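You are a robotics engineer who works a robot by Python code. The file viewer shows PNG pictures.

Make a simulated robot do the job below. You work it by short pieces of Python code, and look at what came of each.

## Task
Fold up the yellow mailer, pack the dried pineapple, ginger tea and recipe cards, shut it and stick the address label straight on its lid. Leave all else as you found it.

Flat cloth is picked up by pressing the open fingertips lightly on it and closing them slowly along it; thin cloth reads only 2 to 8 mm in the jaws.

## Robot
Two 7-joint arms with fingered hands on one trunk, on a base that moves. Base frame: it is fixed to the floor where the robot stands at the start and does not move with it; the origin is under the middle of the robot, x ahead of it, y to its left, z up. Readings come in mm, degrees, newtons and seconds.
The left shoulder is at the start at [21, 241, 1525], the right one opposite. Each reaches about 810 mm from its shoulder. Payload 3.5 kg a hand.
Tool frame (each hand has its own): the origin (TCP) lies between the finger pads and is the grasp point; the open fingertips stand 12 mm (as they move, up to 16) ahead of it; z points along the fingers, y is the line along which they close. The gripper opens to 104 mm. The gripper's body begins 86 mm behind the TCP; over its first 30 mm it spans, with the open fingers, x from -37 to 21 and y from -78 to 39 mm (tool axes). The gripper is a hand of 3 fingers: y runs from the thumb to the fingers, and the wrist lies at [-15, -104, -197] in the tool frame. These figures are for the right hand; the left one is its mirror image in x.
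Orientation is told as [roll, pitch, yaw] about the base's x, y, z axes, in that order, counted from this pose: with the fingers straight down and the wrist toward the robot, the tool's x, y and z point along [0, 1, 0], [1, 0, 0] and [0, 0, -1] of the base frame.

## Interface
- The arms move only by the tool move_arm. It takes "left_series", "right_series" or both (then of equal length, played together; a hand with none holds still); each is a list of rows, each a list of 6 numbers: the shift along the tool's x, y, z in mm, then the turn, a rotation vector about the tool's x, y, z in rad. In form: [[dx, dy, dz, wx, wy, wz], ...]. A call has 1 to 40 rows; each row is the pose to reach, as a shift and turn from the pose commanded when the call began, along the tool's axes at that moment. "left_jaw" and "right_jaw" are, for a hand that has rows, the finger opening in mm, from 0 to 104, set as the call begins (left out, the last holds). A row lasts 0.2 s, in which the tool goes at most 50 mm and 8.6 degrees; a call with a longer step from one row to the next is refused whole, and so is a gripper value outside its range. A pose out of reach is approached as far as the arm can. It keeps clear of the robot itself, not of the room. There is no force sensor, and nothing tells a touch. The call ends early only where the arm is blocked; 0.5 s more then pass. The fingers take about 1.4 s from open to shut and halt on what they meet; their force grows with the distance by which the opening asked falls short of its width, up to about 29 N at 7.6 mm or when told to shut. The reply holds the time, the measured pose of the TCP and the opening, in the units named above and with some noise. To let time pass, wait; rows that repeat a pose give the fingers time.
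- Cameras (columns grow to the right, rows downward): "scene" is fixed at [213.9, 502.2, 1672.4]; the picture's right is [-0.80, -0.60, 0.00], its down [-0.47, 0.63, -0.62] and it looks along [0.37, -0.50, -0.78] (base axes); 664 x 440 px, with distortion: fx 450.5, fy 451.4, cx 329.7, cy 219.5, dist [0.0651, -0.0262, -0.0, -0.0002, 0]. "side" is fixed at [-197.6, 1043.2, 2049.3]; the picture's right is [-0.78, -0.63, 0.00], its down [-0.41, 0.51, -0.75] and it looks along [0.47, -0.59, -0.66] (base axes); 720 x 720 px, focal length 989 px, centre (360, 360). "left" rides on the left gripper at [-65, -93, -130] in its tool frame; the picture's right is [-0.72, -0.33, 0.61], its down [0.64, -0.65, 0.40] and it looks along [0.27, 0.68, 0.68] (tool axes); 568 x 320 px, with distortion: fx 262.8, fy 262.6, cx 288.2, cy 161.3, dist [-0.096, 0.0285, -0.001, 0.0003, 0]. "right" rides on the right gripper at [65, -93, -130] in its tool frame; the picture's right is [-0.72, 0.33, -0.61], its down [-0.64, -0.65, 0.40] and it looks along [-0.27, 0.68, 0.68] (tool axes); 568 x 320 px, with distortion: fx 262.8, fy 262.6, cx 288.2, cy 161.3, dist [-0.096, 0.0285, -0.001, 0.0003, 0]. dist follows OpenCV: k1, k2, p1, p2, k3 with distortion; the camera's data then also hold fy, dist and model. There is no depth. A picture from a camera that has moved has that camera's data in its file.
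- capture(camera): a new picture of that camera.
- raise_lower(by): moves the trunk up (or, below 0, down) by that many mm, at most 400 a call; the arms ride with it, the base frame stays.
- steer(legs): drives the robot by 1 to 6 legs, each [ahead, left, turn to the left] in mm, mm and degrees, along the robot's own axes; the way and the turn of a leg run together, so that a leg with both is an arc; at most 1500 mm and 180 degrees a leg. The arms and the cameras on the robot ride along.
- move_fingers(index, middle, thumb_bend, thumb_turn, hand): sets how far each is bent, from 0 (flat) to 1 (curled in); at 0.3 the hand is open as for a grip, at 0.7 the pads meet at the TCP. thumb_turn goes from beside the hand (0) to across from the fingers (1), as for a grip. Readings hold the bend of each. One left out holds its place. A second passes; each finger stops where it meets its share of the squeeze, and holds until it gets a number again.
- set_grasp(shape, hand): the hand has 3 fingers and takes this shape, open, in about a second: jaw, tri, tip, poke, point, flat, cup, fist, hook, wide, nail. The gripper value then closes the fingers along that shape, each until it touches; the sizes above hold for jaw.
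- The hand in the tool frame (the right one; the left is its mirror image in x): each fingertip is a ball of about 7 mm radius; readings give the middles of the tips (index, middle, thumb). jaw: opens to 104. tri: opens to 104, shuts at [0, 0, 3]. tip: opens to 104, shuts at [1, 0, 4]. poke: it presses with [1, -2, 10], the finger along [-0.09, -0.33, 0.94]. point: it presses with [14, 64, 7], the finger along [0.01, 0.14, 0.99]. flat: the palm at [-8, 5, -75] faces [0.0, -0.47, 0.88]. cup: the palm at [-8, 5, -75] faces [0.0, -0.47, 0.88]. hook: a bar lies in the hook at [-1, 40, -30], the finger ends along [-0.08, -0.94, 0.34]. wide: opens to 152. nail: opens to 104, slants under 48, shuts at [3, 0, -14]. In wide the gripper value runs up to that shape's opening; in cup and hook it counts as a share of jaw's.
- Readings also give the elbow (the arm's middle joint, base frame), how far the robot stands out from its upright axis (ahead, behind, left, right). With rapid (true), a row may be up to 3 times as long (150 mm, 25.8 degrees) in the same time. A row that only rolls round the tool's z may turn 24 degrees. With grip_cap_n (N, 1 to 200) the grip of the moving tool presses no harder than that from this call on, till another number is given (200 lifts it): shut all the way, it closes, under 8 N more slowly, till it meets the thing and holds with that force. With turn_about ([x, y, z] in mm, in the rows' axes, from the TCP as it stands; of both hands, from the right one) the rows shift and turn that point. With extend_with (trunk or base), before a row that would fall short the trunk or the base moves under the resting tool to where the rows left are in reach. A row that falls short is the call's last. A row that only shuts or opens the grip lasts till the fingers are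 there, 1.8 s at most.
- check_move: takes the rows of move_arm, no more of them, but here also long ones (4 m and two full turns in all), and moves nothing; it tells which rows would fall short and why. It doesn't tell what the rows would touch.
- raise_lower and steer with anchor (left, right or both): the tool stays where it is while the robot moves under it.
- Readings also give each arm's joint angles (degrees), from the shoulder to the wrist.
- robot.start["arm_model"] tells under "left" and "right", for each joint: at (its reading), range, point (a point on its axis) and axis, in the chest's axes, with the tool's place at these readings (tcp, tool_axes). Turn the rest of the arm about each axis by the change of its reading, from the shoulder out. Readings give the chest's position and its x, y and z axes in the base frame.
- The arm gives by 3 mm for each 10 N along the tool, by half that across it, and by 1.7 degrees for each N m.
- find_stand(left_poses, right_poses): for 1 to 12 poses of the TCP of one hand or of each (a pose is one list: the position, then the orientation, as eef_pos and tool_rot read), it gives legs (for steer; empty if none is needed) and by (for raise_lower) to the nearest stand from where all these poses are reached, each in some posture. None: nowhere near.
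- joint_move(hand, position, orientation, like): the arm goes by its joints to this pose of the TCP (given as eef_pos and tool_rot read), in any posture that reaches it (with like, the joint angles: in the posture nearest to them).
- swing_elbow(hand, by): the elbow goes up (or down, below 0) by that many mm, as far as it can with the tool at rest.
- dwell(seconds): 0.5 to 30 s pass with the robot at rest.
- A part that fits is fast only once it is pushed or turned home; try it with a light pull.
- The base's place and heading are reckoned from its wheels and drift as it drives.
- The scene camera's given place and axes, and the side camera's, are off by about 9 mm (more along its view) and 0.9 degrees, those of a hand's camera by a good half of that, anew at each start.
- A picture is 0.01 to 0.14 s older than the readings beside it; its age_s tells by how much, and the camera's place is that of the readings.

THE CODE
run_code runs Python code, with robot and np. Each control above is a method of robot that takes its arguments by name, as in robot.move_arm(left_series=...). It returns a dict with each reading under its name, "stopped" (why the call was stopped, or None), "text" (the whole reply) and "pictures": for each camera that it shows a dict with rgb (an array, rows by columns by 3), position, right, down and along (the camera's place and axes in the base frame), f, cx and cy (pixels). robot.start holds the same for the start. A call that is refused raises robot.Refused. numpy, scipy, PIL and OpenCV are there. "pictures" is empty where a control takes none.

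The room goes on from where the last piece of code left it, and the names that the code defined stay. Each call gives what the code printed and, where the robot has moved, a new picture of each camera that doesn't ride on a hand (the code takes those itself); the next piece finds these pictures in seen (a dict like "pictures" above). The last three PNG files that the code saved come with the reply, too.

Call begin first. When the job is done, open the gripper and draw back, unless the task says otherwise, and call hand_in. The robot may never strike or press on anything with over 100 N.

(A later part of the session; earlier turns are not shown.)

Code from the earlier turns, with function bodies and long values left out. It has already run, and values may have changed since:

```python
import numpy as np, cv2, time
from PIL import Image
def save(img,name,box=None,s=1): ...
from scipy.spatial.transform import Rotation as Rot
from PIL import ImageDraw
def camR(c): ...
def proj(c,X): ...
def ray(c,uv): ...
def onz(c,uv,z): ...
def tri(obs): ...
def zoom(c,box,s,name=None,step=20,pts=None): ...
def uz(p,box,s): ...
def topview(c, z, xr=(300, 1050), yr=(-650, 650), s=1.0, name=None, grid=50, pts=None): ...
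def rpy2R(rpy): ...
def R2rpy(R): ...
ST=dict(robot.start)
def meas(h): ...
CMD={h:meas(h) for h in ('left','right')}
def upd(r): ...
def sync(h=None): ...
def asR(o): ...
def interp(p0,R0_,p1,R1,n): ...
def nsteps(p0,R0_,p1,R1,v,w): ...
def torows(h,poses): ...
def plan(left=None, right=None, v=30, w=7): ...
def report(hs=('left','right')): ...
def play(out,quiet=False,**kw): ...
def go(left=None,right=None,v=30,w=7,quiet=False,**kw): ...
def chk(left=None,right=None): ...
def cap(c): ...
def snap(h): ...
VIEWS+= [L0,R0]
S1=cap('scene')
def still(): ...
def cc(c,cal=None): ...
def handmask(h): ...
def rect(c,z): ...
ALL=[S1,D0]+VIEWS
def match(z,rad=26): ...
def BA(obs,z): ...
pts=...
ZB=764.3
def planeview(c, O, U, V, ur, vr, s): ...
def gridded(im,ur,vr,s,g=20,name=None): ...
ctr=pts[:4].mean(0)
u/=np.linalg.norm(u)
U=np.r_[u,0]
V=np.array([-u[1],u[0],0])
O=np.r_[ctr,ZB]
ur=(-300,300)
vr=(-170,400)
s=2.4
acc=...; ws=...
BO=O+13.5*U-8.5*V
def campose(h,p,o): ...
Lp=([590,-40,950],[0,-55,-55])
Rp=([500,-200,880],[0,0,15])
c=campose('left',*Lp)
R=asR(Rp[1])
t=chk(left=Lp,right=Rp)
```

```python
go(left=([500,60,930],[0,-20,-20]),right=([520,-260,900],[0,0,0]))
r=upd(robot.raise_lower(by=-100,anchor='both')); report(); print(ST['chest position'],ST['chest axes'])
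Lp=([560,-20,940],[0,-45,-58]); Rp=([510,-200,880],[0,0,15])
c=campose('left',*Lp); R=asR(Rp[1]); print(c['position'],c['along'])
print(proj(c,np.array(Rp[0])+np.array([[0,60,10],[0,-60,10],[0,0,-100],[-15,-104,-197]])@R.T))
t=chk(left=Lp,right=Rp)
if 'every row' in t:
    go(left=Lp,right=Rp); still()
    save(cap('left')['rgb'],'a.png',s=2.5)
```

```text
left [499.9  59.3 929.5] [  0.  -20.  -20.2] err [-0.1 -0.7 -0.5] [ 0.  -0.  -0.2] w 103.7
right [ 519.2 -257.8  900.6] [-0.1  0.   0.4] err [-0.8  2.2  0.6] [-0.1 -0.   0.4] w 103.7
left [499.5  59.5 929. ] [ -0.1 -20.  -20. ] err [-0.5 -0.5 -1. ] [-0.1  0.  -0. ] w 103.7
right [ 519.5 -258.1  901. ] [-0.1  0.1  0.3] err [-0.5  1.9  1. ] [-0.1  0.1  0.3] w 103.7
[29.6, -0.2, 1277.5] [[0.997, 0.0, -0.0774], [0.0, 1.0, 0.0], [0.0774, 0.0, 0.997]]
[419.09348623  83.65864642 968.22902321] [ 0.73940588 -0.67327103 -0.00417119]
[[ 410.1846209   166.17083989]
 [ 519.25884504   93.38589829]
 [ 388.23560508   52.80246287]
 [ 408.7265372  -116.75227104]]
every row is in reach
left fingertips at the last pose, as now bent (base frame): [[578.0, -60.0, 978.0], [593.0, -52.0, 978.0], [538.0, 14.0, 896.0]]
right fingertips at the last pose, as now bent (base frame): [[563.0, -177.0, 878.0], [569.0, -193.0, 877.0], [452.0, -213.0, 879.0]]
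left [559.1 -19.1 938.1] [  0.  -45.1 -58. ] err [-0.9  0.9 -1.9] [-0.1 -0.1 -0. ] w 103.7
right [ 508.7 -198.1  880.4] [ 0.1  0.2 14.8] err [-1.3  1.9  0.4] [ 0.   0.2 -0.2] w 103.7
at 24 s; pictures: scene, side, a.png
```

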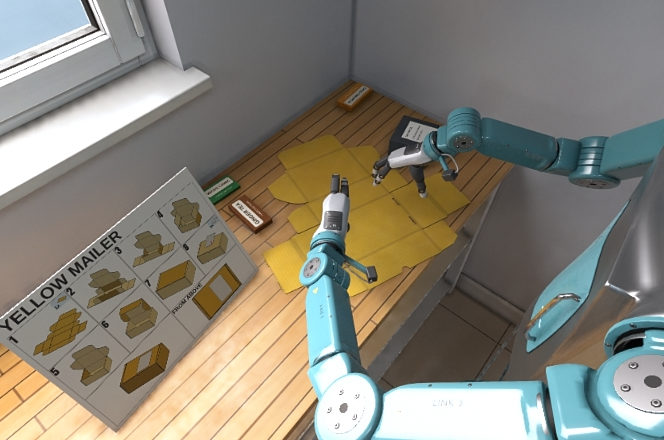

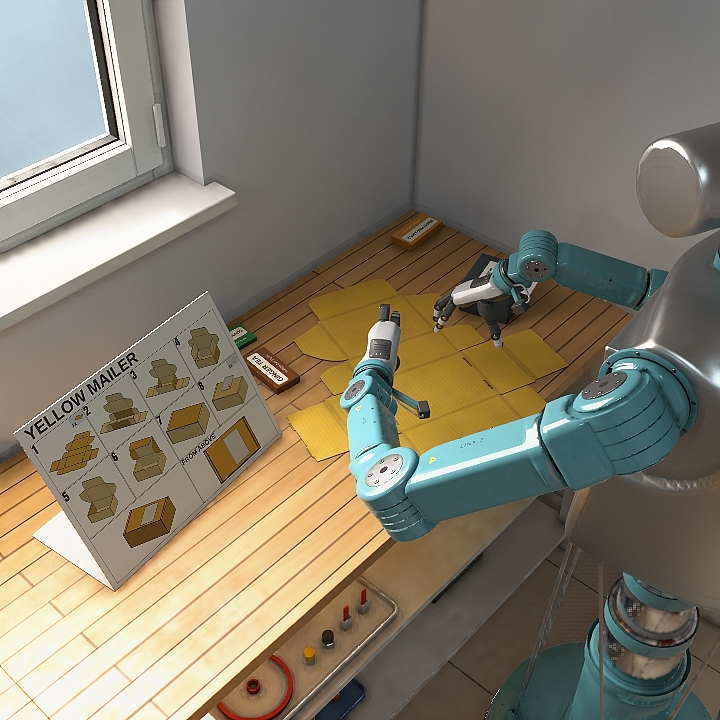

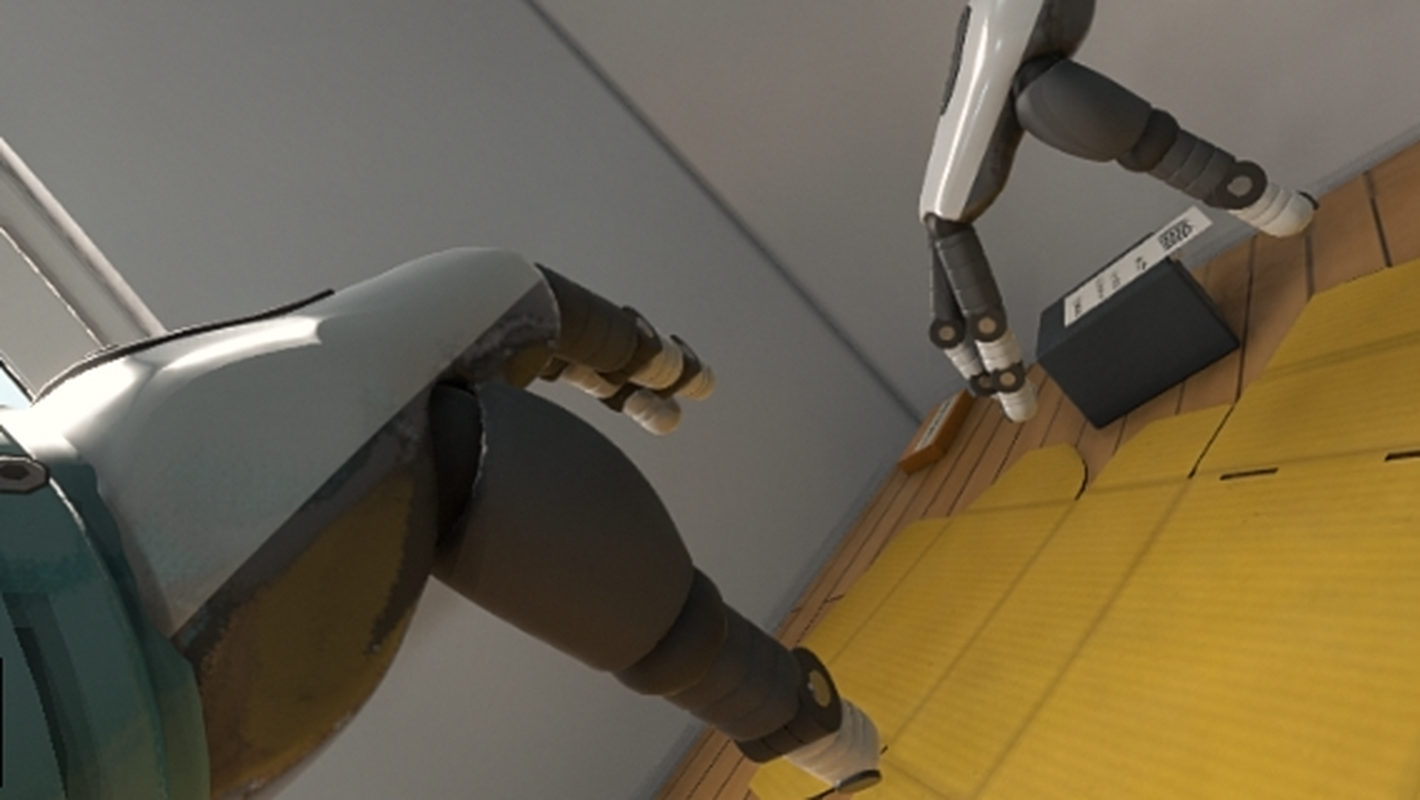

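```python
def hold(h,n=1,**kw):
    return upd(robot.move_arm(**{h+'_series':[[0,0,0,0,0,0]]*n},**kw))
def jaw(h,w,n=1,**kw):
    r=hold(h,n,**{h+'_jaw':w},**kw); return r
def sideview(h='right',cam='left',x=0):
    c=cc(cap(cam)); p,R=meas(h); ur=(-110,130);vr=(-40,150);s=2
    im,_=planeview(c,p+R[:,0]*x,R[:,1],-R[:,2],ur,vr,s)
    im=gridded(im,ur,vr,s,20); d=ImageDraw.Draw(im)
    for t in ST[h+'_fingertips']:
        X=(t[1]-ur[0])*s;Y=(vr[1]+t[2])*s; d.ellipse([X-14,Y-14,X+14,Y+14],outline=(0,255,0))
    return np.array(im)
ims=[]
def rec(lbl):
    print(lbl,ST['right_grip_width'],ST['right_bend'],ST['right_fingertips']); a=Image.fromarray(sideview()); ImageDraw.Draw(a).text((200,20),lbl,fill=(255,255,0)); ims.append(np.array(a))
rec('jaw104'); jaw('right',40); rec('jaw40'); jaw('right',0); rec('jaw0')
upd(robot.set_grasp(shape='nail',hand='right')); jaw('right',45); rec('nail45'); jaw('right',15); rec('nail15')
for sh in ['poke','point','flat','hook','wide','fist','cup']:
    upd(robot.set_grasp(shape=sh,hand='right')); rec(sh)
save(np.vstack([np.hstack(ims[i:i+3]) for i in (0,3)]),'a.png'); save(np.vstack([np.hstack(ims[i:i+3]) for i in (6,9)]),'b.png')
```

```text
jaw104 103.7 [0.3, 0.3, 0.3, 0.97] [[5.7, 58.3, 3.3], [-10.9, 58.5, 3.6], [0.2, -58.2, 2.6]]
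jaw40 39.0 [0.55, 0.55, 0.56, 1.0] [[6.2, 26.1, 3.6], [-10.9, 26.9, 3.9], [-0.4, -26.4, 2.6]]
jaw0 0.0 [0.7, 0.71, 0.7, 1.0] [[5.9, 3.9, 3.8], [-11.5, 2.6, 3.6], [0.1, -6.9, 2.6]]
nail45 43.5 [0.63, 0.93, 0.4, 1.0] [[0.9, 29.4, -14.5], [-8.5, -3.8, -46.9], [1.0, -28.5, -14.0]]
nail15 13.8 [0.74, 0.94, 0.5, 1.0] [[2.6, 12.7, -14.5], [-9.1, -3.6, -47.8], [1.6, -14.3, -15.5]]
poke 0.0 [0.69, 0.9, 1.0, 0.96] [[1.0, 5.0, 4.0], [-9.6, -3.1, -43.2], [9.8, 1.4, -39.1]]
point 0.0 [0.26, 0.97, 0.99, 0.59] [[13.6, 65.0, -1.7], [-9.8, -7.3, -52.8], [17.7, 34.5, -27.8]]
flat 96.1 [0.01, 0.06, 0.74, 0.18] [[12.1, 94.9, -23.0], [-11.3, 99.0, -11.1], [40.2, 57.2, -46.9]]
hook 39.9 [0.59, 0.51, 0.77, 0.12] [[9.2, 34.0, -16.1], [-9.8, 39.0, -8.5], [48.3, 48.6, -42.1]]
wide 127.9 [0.15, 0.17, 0.02, 0.79] [[6.7, 81.4, -14.3], [-11.5, 82.1, -11.8], [7.2, -76.8, -9.8]]
fist 0.0 [0.98, 0.97, 0.89, 0.65] [[5.0, -6.2, -55.4], [-9.5, -7.6, -51.7], [19.3, 19.6, -19.0]]
cup 56.6 [0.0, 0.0, 0.79, 0.31] [[19.5, 94.8, -23.9], [-9.7, 107.0, -19.7], [54.1, 39.1, -33.9]]
at 41 s; pictures: scene, side, a.png, b.png
```

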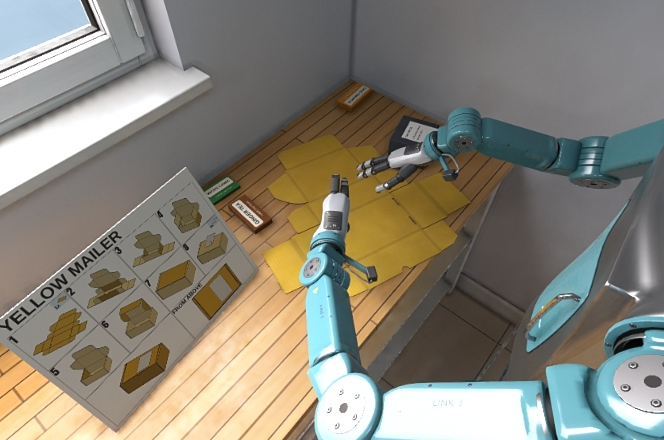

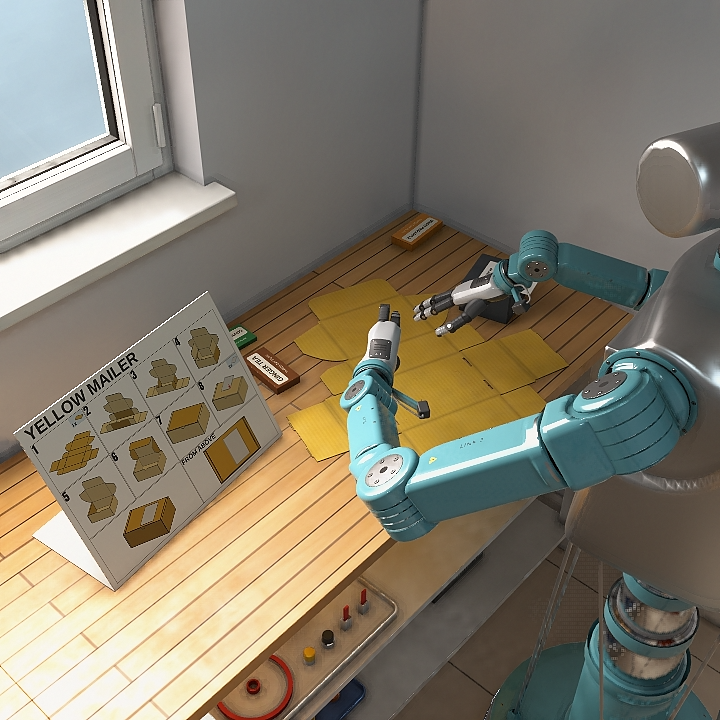

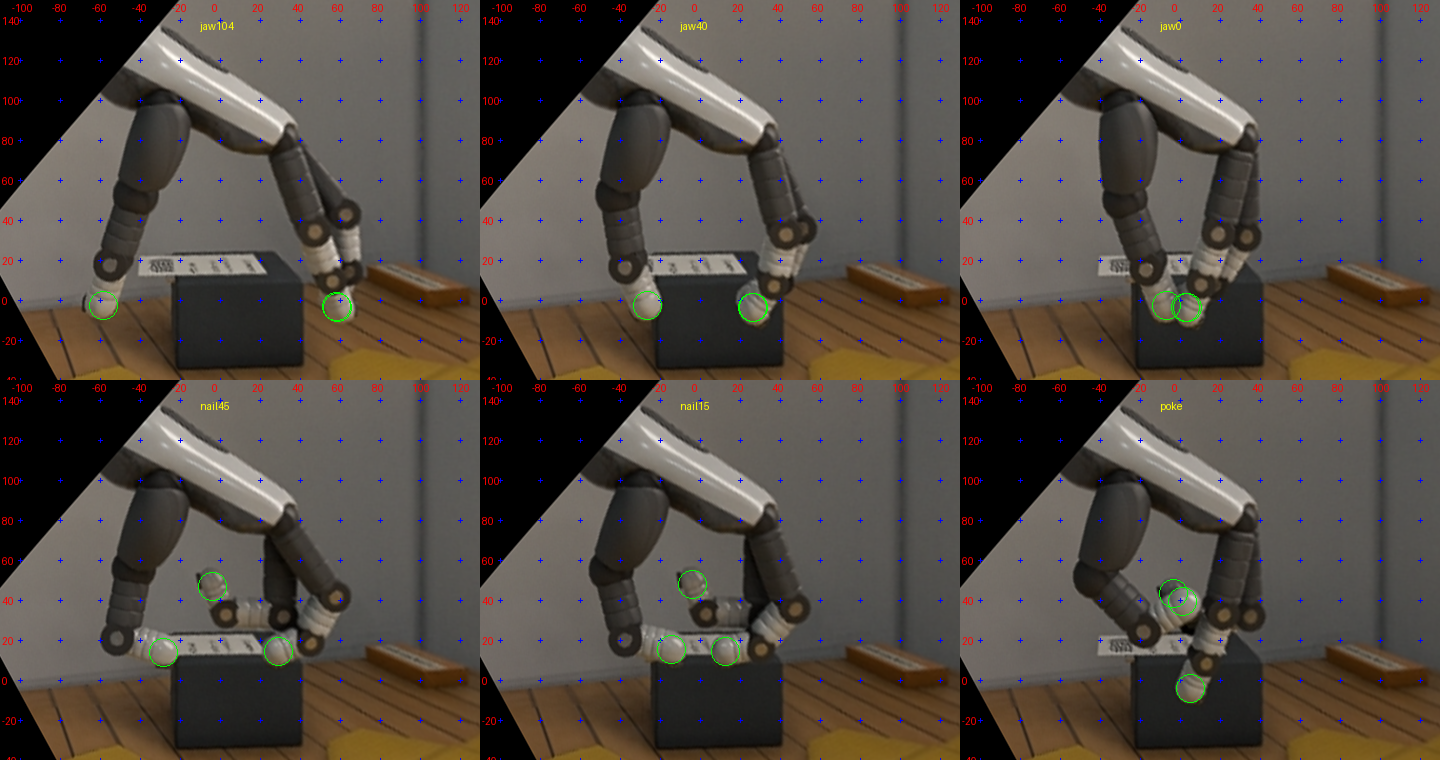

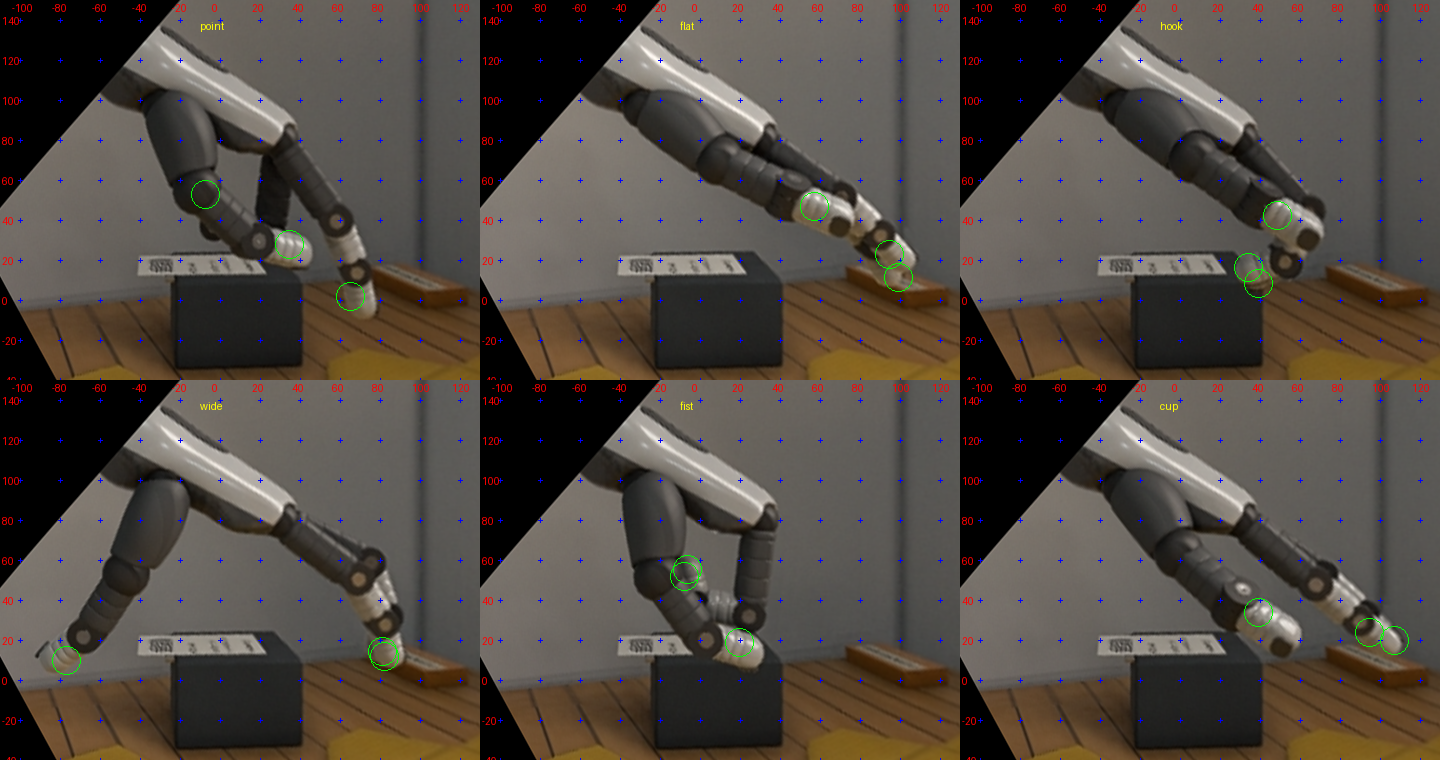

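```python
upd(robot.set_grasp(shape='jaw',hand='right'))
ZT=762.3
topview(cc(S1),ZT,(330,1030),(-650,300),1.5,'a.png')
```

```text
at 42 s; pictures: scene, side, a.png
```

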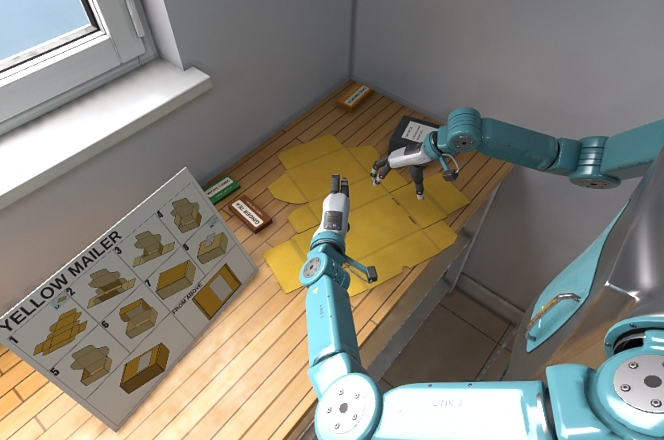

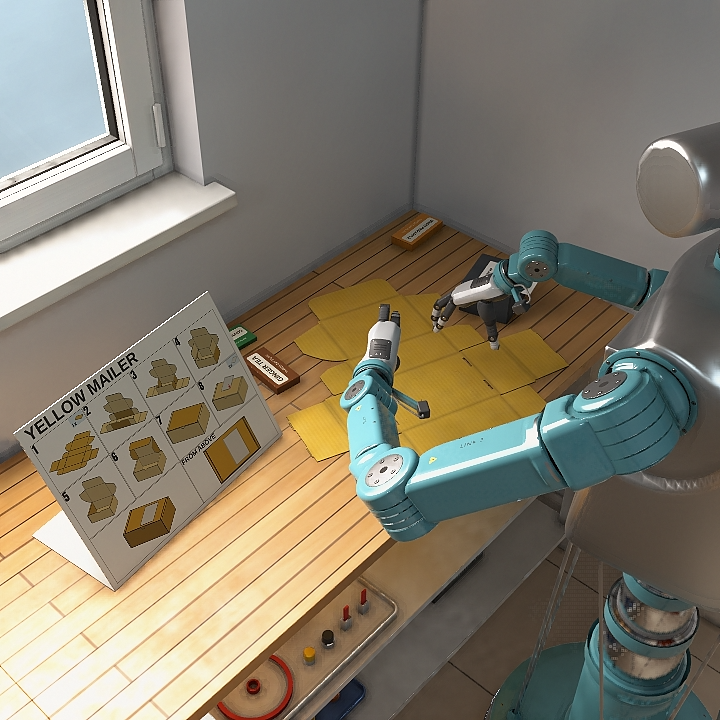

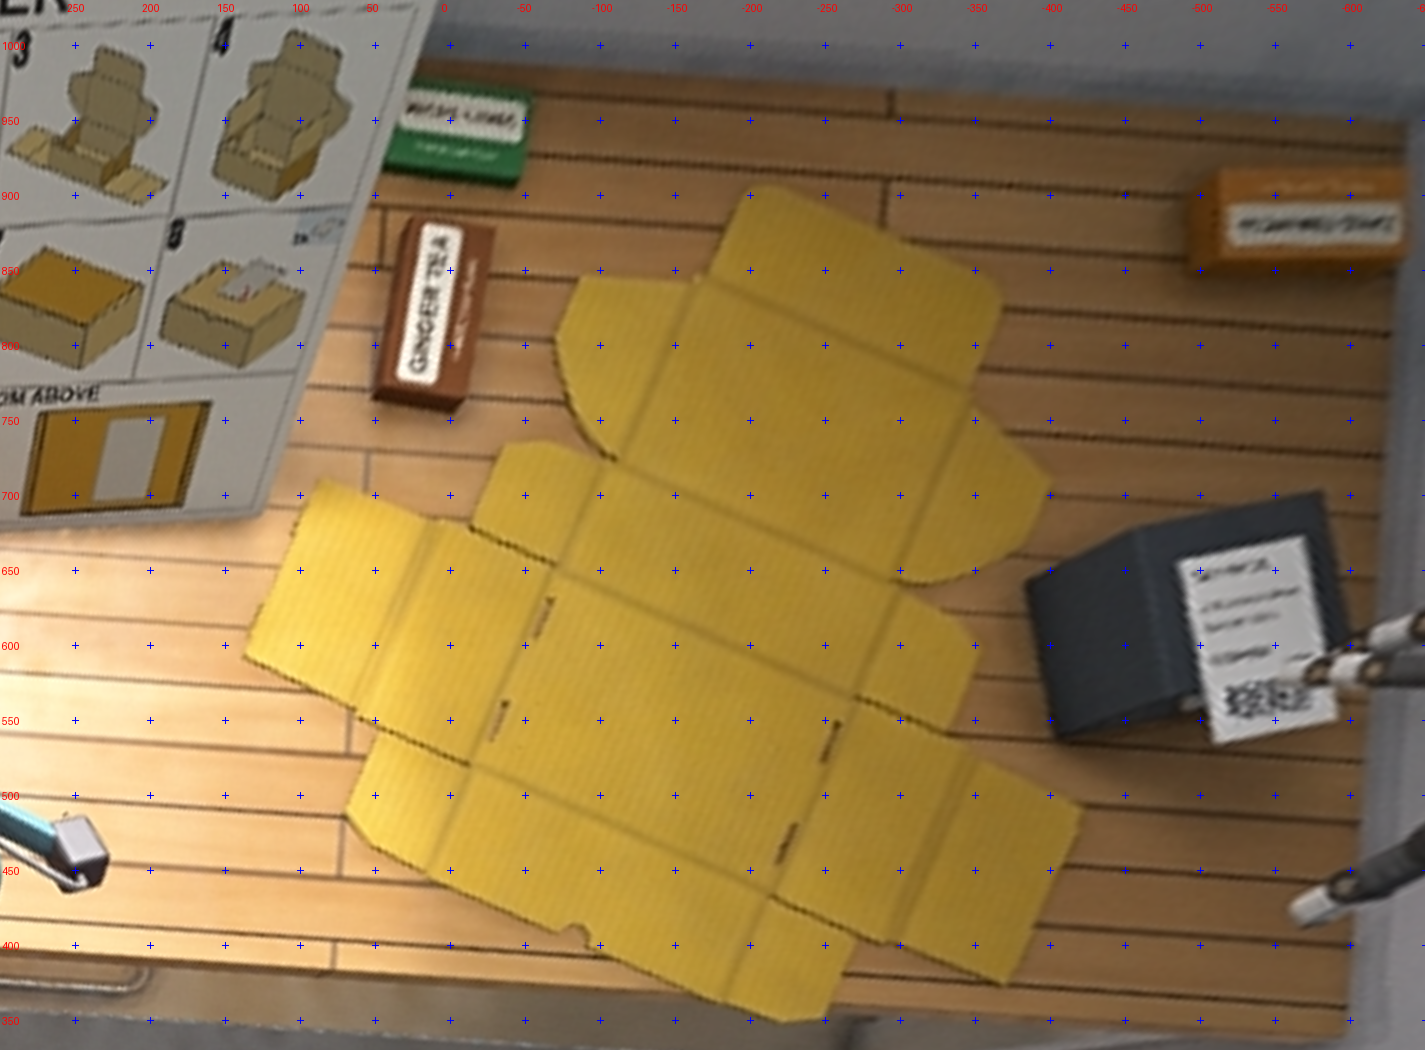

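```python
BOX=dict(x=541.9,y=-141.3,a=-23.5)
ZM=763.3  # mid plane of the board when flat
def BF(b=None):
    b=b or BOX; a=np.radians(b['a']); 
    return np.array([b['x'],b['y'],b.get('z',ZM)]),np.array([[np.sin(a),np.cos(a),0],[-np.cos(a),np.sin(a),0],[0,0,1]])
def B(u,v,w=0,b=None):
    o,M=BF(b); return o+M@np.array([u,v,w],float)
def toB(p,b=None):
    o,M=BF(b); return (np.array(p,float)-o)@M
PAN={}
def addp(n,par,h0,ax,poly): PAN[n]=(par,np.array([*h0,0.]),np.array([*ax,0.]),np.c_[np.array(poly,float),np.zeros(len(poly))])
addp('base',None,(0,0),(1,0),[(-111.5,-70),(111.5,-70),(111.5,70),(-111.5,70)])
addp('F','base',(0,-70),(-1,0),[(-108,-70),(-108,-152),(-11,-152),(-7,-144),(0,-141.5),(7,-144),(11,-152),(108,-152),(108,-70)])
addp('K','base',(0,70),(1,0),[(-108,70),(-108,151.5),(108,151.5),(108,70)])
addp('lid','K',(0,151.5),(1,0),[(-100,151.5),(-100,288),(100,288),(100,151.5)])
addp('tuck','lid',(0,288),(1,0),[(-95.5,288),(-95.5,345),(-90,358),(-77,364),(77,364),(90,358),(95.5,345),(95.5,288)])
for s,n in((-1,'l'),(1,'r')):
    ax=(0,-s); m=lambda q:[(s*a,b) for a,b in q]
    addp('eF'+n,'F',(s*108,0),ax,m([(108,-74),(170,-74),(174,-78),(174,-134),(149,-147),(108,-149.5)]))
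    addp('eK'+n,'K',(s*108,0),ax,m([(108,74),(170,74),(174,78),(174,134),(149,146),(108,148.5)]))
    addp('S'+n,'base',(s*111.5,0),ax,m([(111.5,-72.5),(192,-72.5),(192,72.5),(111.5,72.5)]))
    addp('P'+n,'S'+n,(s*192,0),ax,m([(192,-68),(199.5,-68),(199.5,68),(192,68)]))
    addp('I'+n,'P'+n,(s*199.5,0),ax,m([(199.5,-68),(278,-65.5),(278,-50),(280.5,-49),(280.5,-26),(278,-25),(278,25),(280.5,26),(280.5,49),(278,50),(278,65.5),(199.5,68)]))
    addp('W'+n,'lid',(s*100,0),ax,m([(100,153.5),(115,156),(130,164),(146,177),(160,194),(172,217),(172,256),(100,280)]))
ANG={k:0. for k in PAN}
def PT(n,ang):
    par,h,ax,_=PAN[n]
    if par is None: return np.eye(3),np.zeros(3)
    Rp,tp=PT(par,ang); R=Rot.from_rotvec(ax*np.radians(ang.get(n,0))).as_matrix()
    return Rp@R,tp+Rp@(h-R@h)
def PW(n,q,ang=None,b=None):
    # flat coordinates (u,v,w) on panel n -> base frame
    R,t=PT(n,ang or ANG); o,M=BF(b); return (np.array(q,float)@R.T+t)@M.T+o
def overlay(c,box=None,s=3,ang=None,b=None,name=None,only=None,pts=None,lines=True):
    c=cc(c); H,W=c['rgb'].shape[:2]; box=box or (0,0,W,H)
    im=zoom(c,box,s,step=20); d=ImageDraw.Draw(im)
    if lines:
      for n in (only or PAN):
        q=PAN[n][3]; q=np.r_[q,q[:1]]; q=np.concatenate([np.linspace(q[i],q[i+1],6) for i in range(len(q)-1)])
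        X=PW(n,q,ang,b); Y=(X-c['position'])@camR(c).T; ok=(Y[:,2]>10)&(np.hypot(Y[:,0],Y[:,1])<1.7*Y[:,2])
        uv=(proj(c,X)+.5-np.array(box[:2]))*s
        for i in range(len(uv)-1):
            if ok[i] and ok[i+1]: d.line([tuple(uv[i]),tuple(uv[i+1])],fill=(0,90,255))
    if pts is not None:
        for X,Y in (proj(c,pts)+.5-np.array(box[:2]))*s: d.ellipse([X-3,Y-3,X+3,Y+3],outline=(255,0,255))
    if name: im.save(name)
    return im
def tips(h):
    p,R=meas(h); return p+np.array(ST[h+'_fingertips'])@R.T
overlay(S1,(240,110,500,310),4,name='a.png')
go(left=([500,40,880],[0,-10,-23.5]),right=([470,-260,880],[0,0,0]))
r=upd(robot.raise_lower(by=-80,anchor='both')); report(); print(ST['chest position'],ST['chest axes'],ST['left_elbow'],ST['right_elbow'])
chk(left=(B(-100,0,11),[0,0,-30]),right=(B(100,0,11),[0,0,0]))
```

```text
left [500.5  39.8 879.8] [ -0.1 -10.1 -23.9] err [ 0.5 -0.2 -0.2] [-0.1 -0.1 -0.4] w 103.7
right [ 468.  -258.1  879.5] [0.2 0.2 0.2] err [-2.   1.9 -0.5] [0.2 0.2 0.2] w 96.7
left [501.   40.2 880.3] [  0.  -10.1 -23.3] err [1.  0.2 0.3] [-0.  -0.1  0.2] w 103.7
right [ 468.  -257.   881.5] [0.1 0.2 0.2] err [-2.   3.   1.5] [0.1 0.2 0.2] w 96.7
[49.1, -0.8, 1194.9] [[0.9906, 0.0, -0.1368], [0.0, 1.0, 0.0], [0.1368, 0.0, 0.9906]] [288.6, 370.7, 1026.8] [153.5, -406.2, 953.6]
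every row is in reach
left fingertips at the last pose, as now bent (base frame): [[629.0, -84.0, 771.0], [638.0, -70.0, 770.0], [531.0, -21.0, 772.0]]
right fingertips at the last pose, as now bent (base frame): [[557.0, -225.0, 772.0], [559.0, -242.0, 771.0], [441.0, -231.0, 774.0]]
at 46 s; pictures: scene, side, a.png
```

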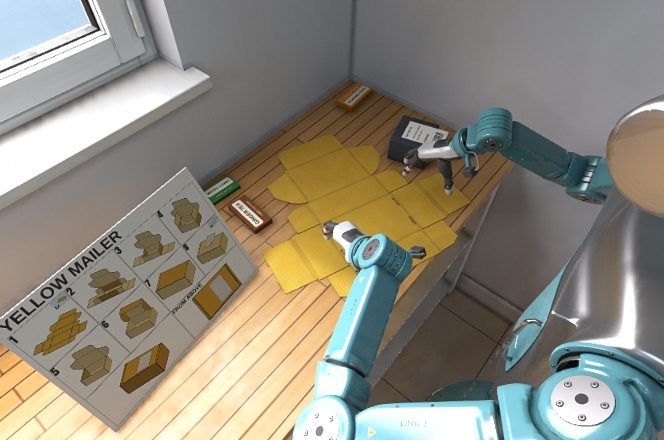

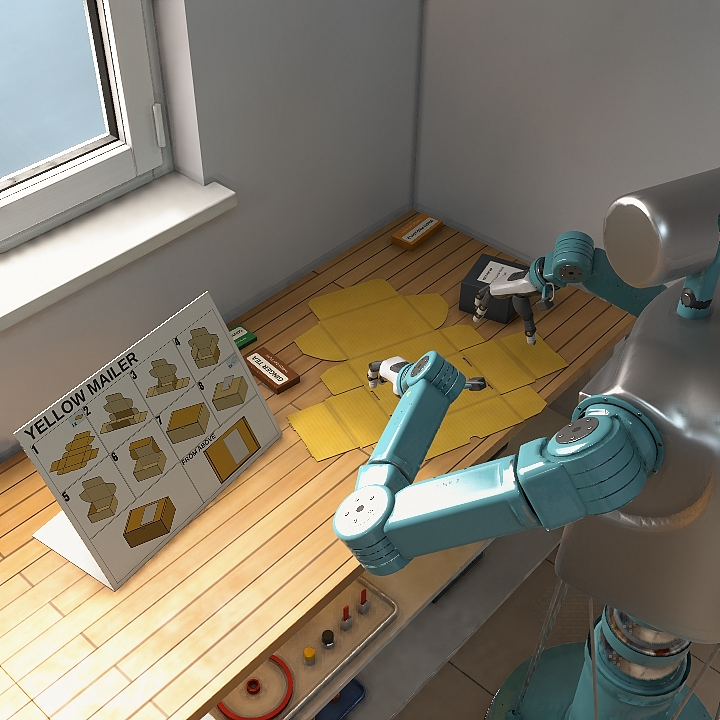

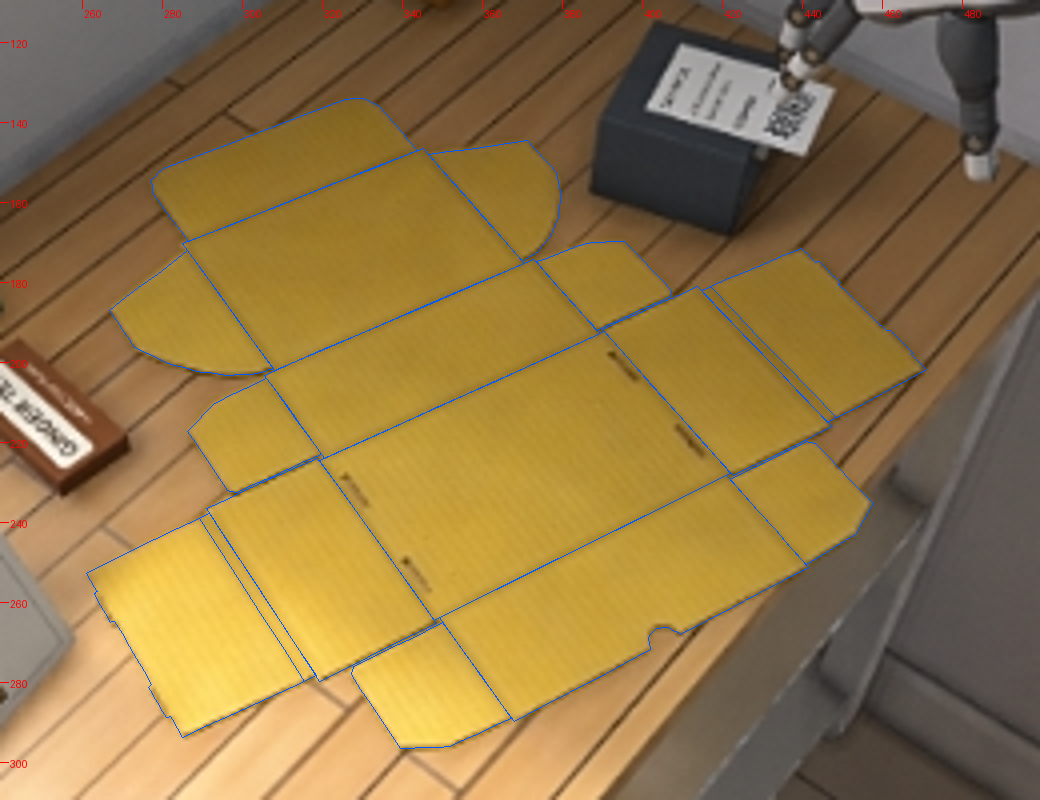

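```python
go(left=(B(-100,0,40),[0,0,-30]),right=(B(95,10,40),[0,0,0]),left_jaw=60,right_jaw=60)
go(left=(B(-100,0,19),[0,0,-30]),right=(B(95,10,19),[0,0,0]))
for w in [17,15,13.5,12,10.5,9]:
    go(left=(B(-100,0,w),[0,0,-30]),right=(B(95,10,w),[0,0,0]),quiet=True)
    print(w,[(round(meas(h)[0][2]-CMD[h][0][2],1),tips(h)[:,2].round(1).tolist(),ST[h+'_tool_rot']) for h in('left','right')])
```

```text
left [579.  -50.5 804.5] [  0.    0.2 -29.9] err [-2.8 -0.9  1.2] [0.1 0.2 0.1] w 56.8
right [ 510.7 -228.9  804. ] [0.1 0.3 0.3] err [-2.5  3.5  0.7] [0.1 0.3 0.3] w 59.1
left [580.7 -51.2 782.7] [ -0.1   0.1 -29.8] err [-1.1 -1.6  0.4] [-0.   0.1  0.2] w 59.6
right [ 512.  -230.9  781.8] [0.1 0.3 0.2] err [-1.2  1.5 -0.5] [0.1 0.3 0.2] w 59.1
17 [(np.float64(0.4), [776.3, 776.7, 777.3], [-0.1, 0.1, -29.8]), (np.float64(0.4), [776.6, 776.4, 777.8], [0.1, 0.2, 0.2])]
15 [(np.float64(0.8), [774.7, 775.1, 775.7], [-0.1, 0.1, -29.8]), (np.float64(0.3), [774.5, 774.2, 775.7], [0.2, 0.2, 0.3])]
13.5 [(np.float64(-0.3), [772.1, 772.5, 773.1], [-0.1, 0.1, -29.8]), (np.float64(0.1), [772.8, 772.6, 774.0], [0.1, 0.2, 0.2])]
12 [(np.float64(0.4), [771.3, 771.7, 772.3], [-0.1, 0.1, -29.8]), (np.float64(0.5), [771.7, 771.4, 772.9], [0.2, 0.2, 0.3])]
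10.5 [(np.float64(1.7), [771.2, 771.6, 772.0], [-0.1, 0.0, -29.8]), (np.float64(0.3), [770.0, 769.8, 771.2], [0.1, 0.2, 0.2])]
9 [(np.float64(1.5), [771.1, 770.0, 770.2], [0.0, -0.2, -29.8]), (np.float64(2.2), [770.4, 770.2, 771.6], [0.1, 0.1, 0.2])]
at 54 s; pictures: scene, side
```

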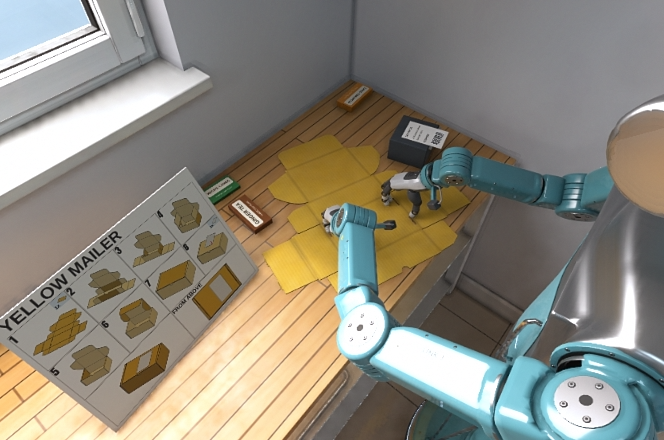

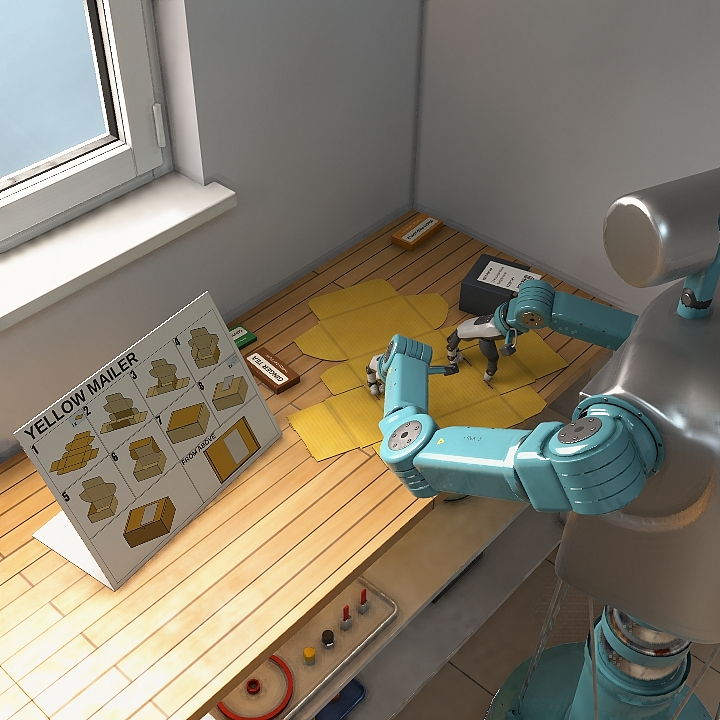

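```python
NB=dict(x=484,y=-112,a=-19)
da=NB['a']-BOX['a']
go(left=(B(-100,0,8.5),[0,0,-30]),right=(B(95,10,8.5),[0,0,0]),quiet=True)
go(left=(B(-100,0,8.5,NB),[0,0,-30+da]),right=(B(95,10,8.5,NB),[0,0,da]),v=8)
BOX.update(NB)
def look(cams=('scene','left','right'),lines=True,only=None,ang=None,name='a.png'):
    global LAST
    LAST={k:cap(k) for k in ('scene','side','left','right')}
    ims=[]
    for k,(w,s) in (('scene',(237,3)),('side',(284,2.5))):
        u,v=proj(cc(LAST[k]),B(0,40,40))[0].astype(int); h=int(w*.8)
        ims.append(np.array(overlay(LAST[k],(u-w//2,v-h//2,u-w//2+w,v-h//2+h),s,ang=ang,only=only,lines=lines).resize((710,568))))
    top=np.hstack(ims)
    bot=np.hstack([np.array(overlay(LAST[k],None,1.25,ang=ang,only=only,lines=lines)) for k in('left','right')])
    Image.fromarray(np.vstack([top,bot])).save(name)
look()
```

```text
left [518.1 -17.4 774. ] [  0.2  -0.3 -25.6] err [1.5 0.  2.2] [ 0.1 -0.4 -0.1] w 60.5
right [ 461.1 -201.5  774.9] [ 0.1 -0.1  4.3] err [-1.4  3.6  3.1] [ 0.1 -0.1 -0.2] w 58.9
at 57 s; pictures: scene, side, a.png
```

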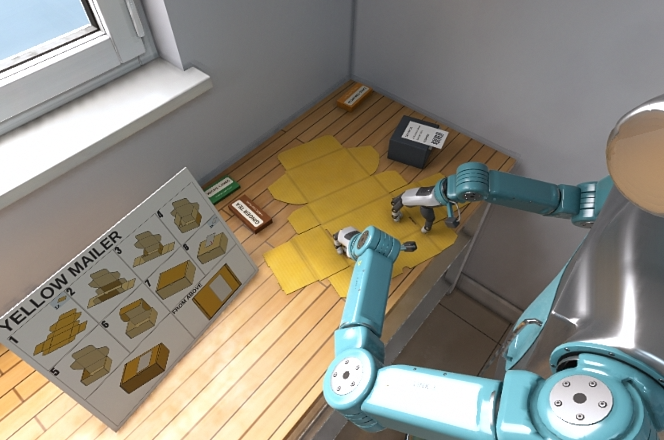

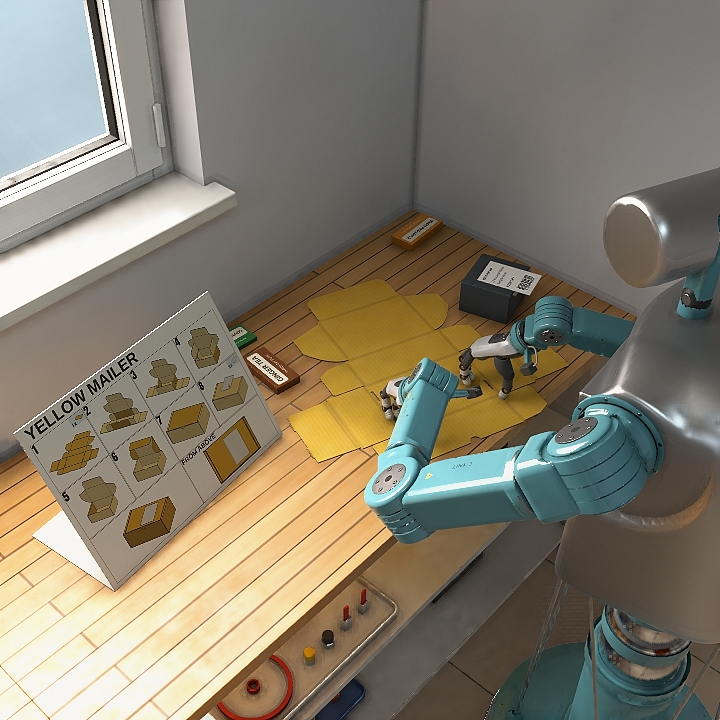

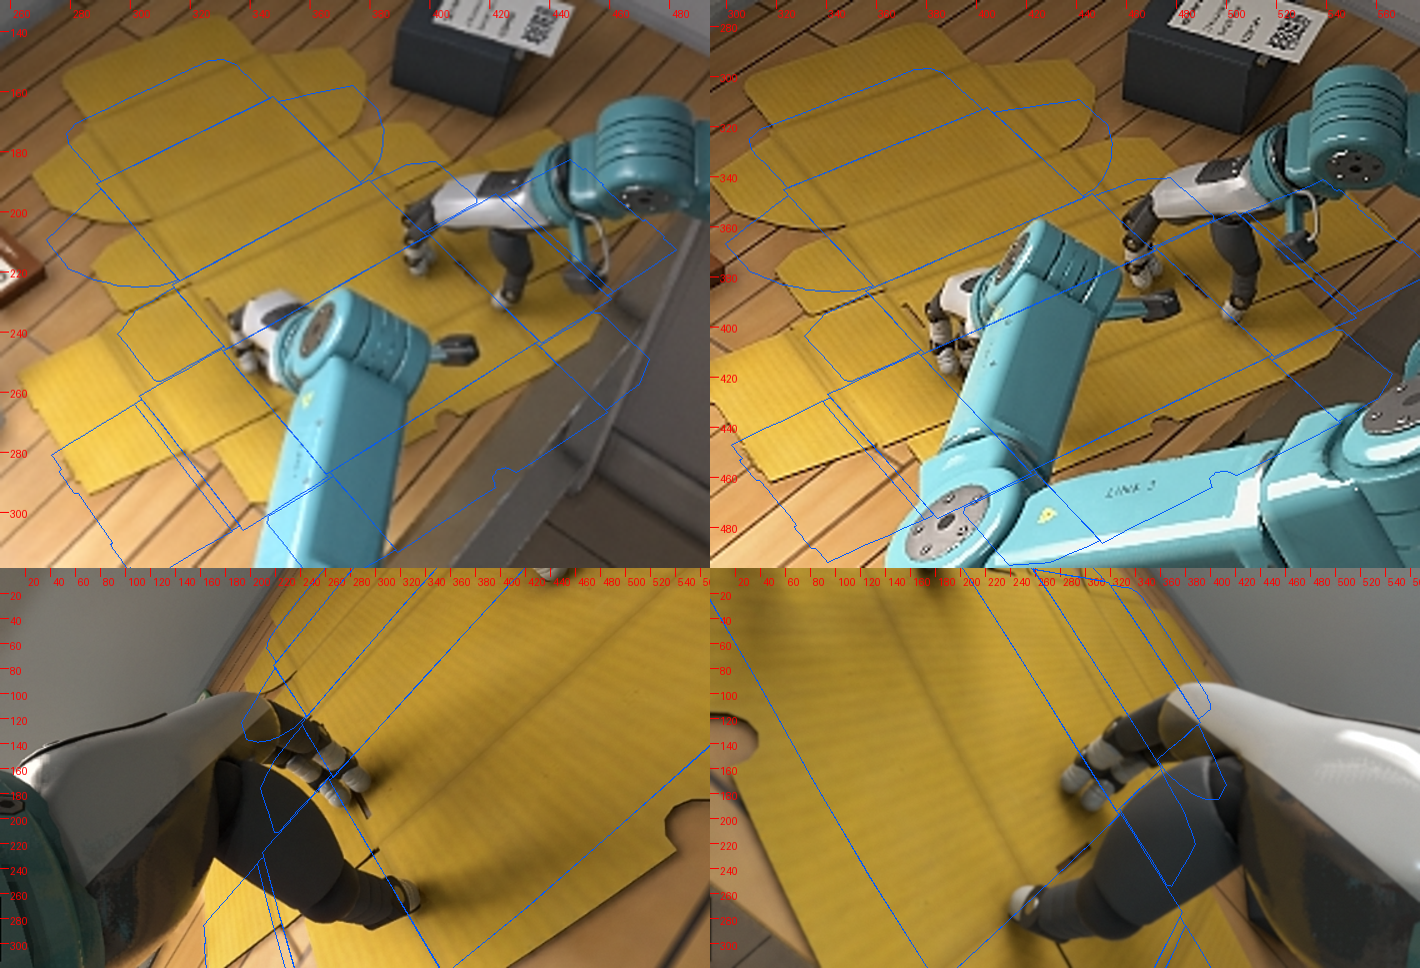

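```python
BOX.update(x=541.9,y=-141.3,a=-23.5)
def up(h,dz): p,R=CMD[h]; return (p+np.array([0,0,dz]),R)
go(left=up('left',60),right=up('right',60))
def classes(c):
    im=c['rgb'].astype(np.float32)+1; r,g,b=im[...,0],im[...,1],im[...,2]
    t=(g-b)/np.maximum(r-b,8); sat=(r-b)/r
    yel=(t>0.66)&(t<0.95)&(sat>0.52)&(r>45)
    wood=(t<0.62)&(t>0.2)&(sat>0.25)&(r>70)&~yel
    if c['name'] in('left','right'):
        pass
    return yel,wood
def sil(c,ang,b,only=None,ss=1):
    H,W=c['rgb'].shape[:2]; m=np.zeros((H,W),np.uint8)
    for n in (only or PAN):
        q=PAN[n][3]
        if c['name'] in('left','right'): q=np.r_[q,q[:1]]; q=np.concatenate([np.linspace(q[i],q[i+1],5)[:-1] for i in range(len(q)-1)])
        X=PW(n,q,ang,b); Y=(X-c['position'])@camR(c).T
        if (Y[:,2]<15).any(): continue
        cv2.fillPoly(m,[np.round(np.clip(proj(c,X),-3000,3000)*16).astype(np.int32)],255,cv2.LINE_AA,4)
    return m
ims=[]
for k in('scene','side','left','right'):
    c=cap(k); y,w=classes(c); im=c['rgb'].copy(); im[y]=(255,255,0); im[w]=(255,0,0); ims.append(cv2.resize(im,(664,440)) if k!='side' else im[100:540,28:692])
save(np.vstack([np.hstack(ims[:2]),np.hstack(ims[2:])]),'a.png')
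```

```text
left [516.1 -18.8 831.8] [  0.2   0.  -25.3] err [-0.5 -1.4  0. ] [ 0.2 -0.1  0.2] w 60.5
right [ 462.2 -201.9  832.9] [0.1 0.1 4.2] err [-0.3  3.2  1.1] [ 0.1  0.1 -0.3] w 59.2
at 58 s; pictures: scene, side, a.png
```

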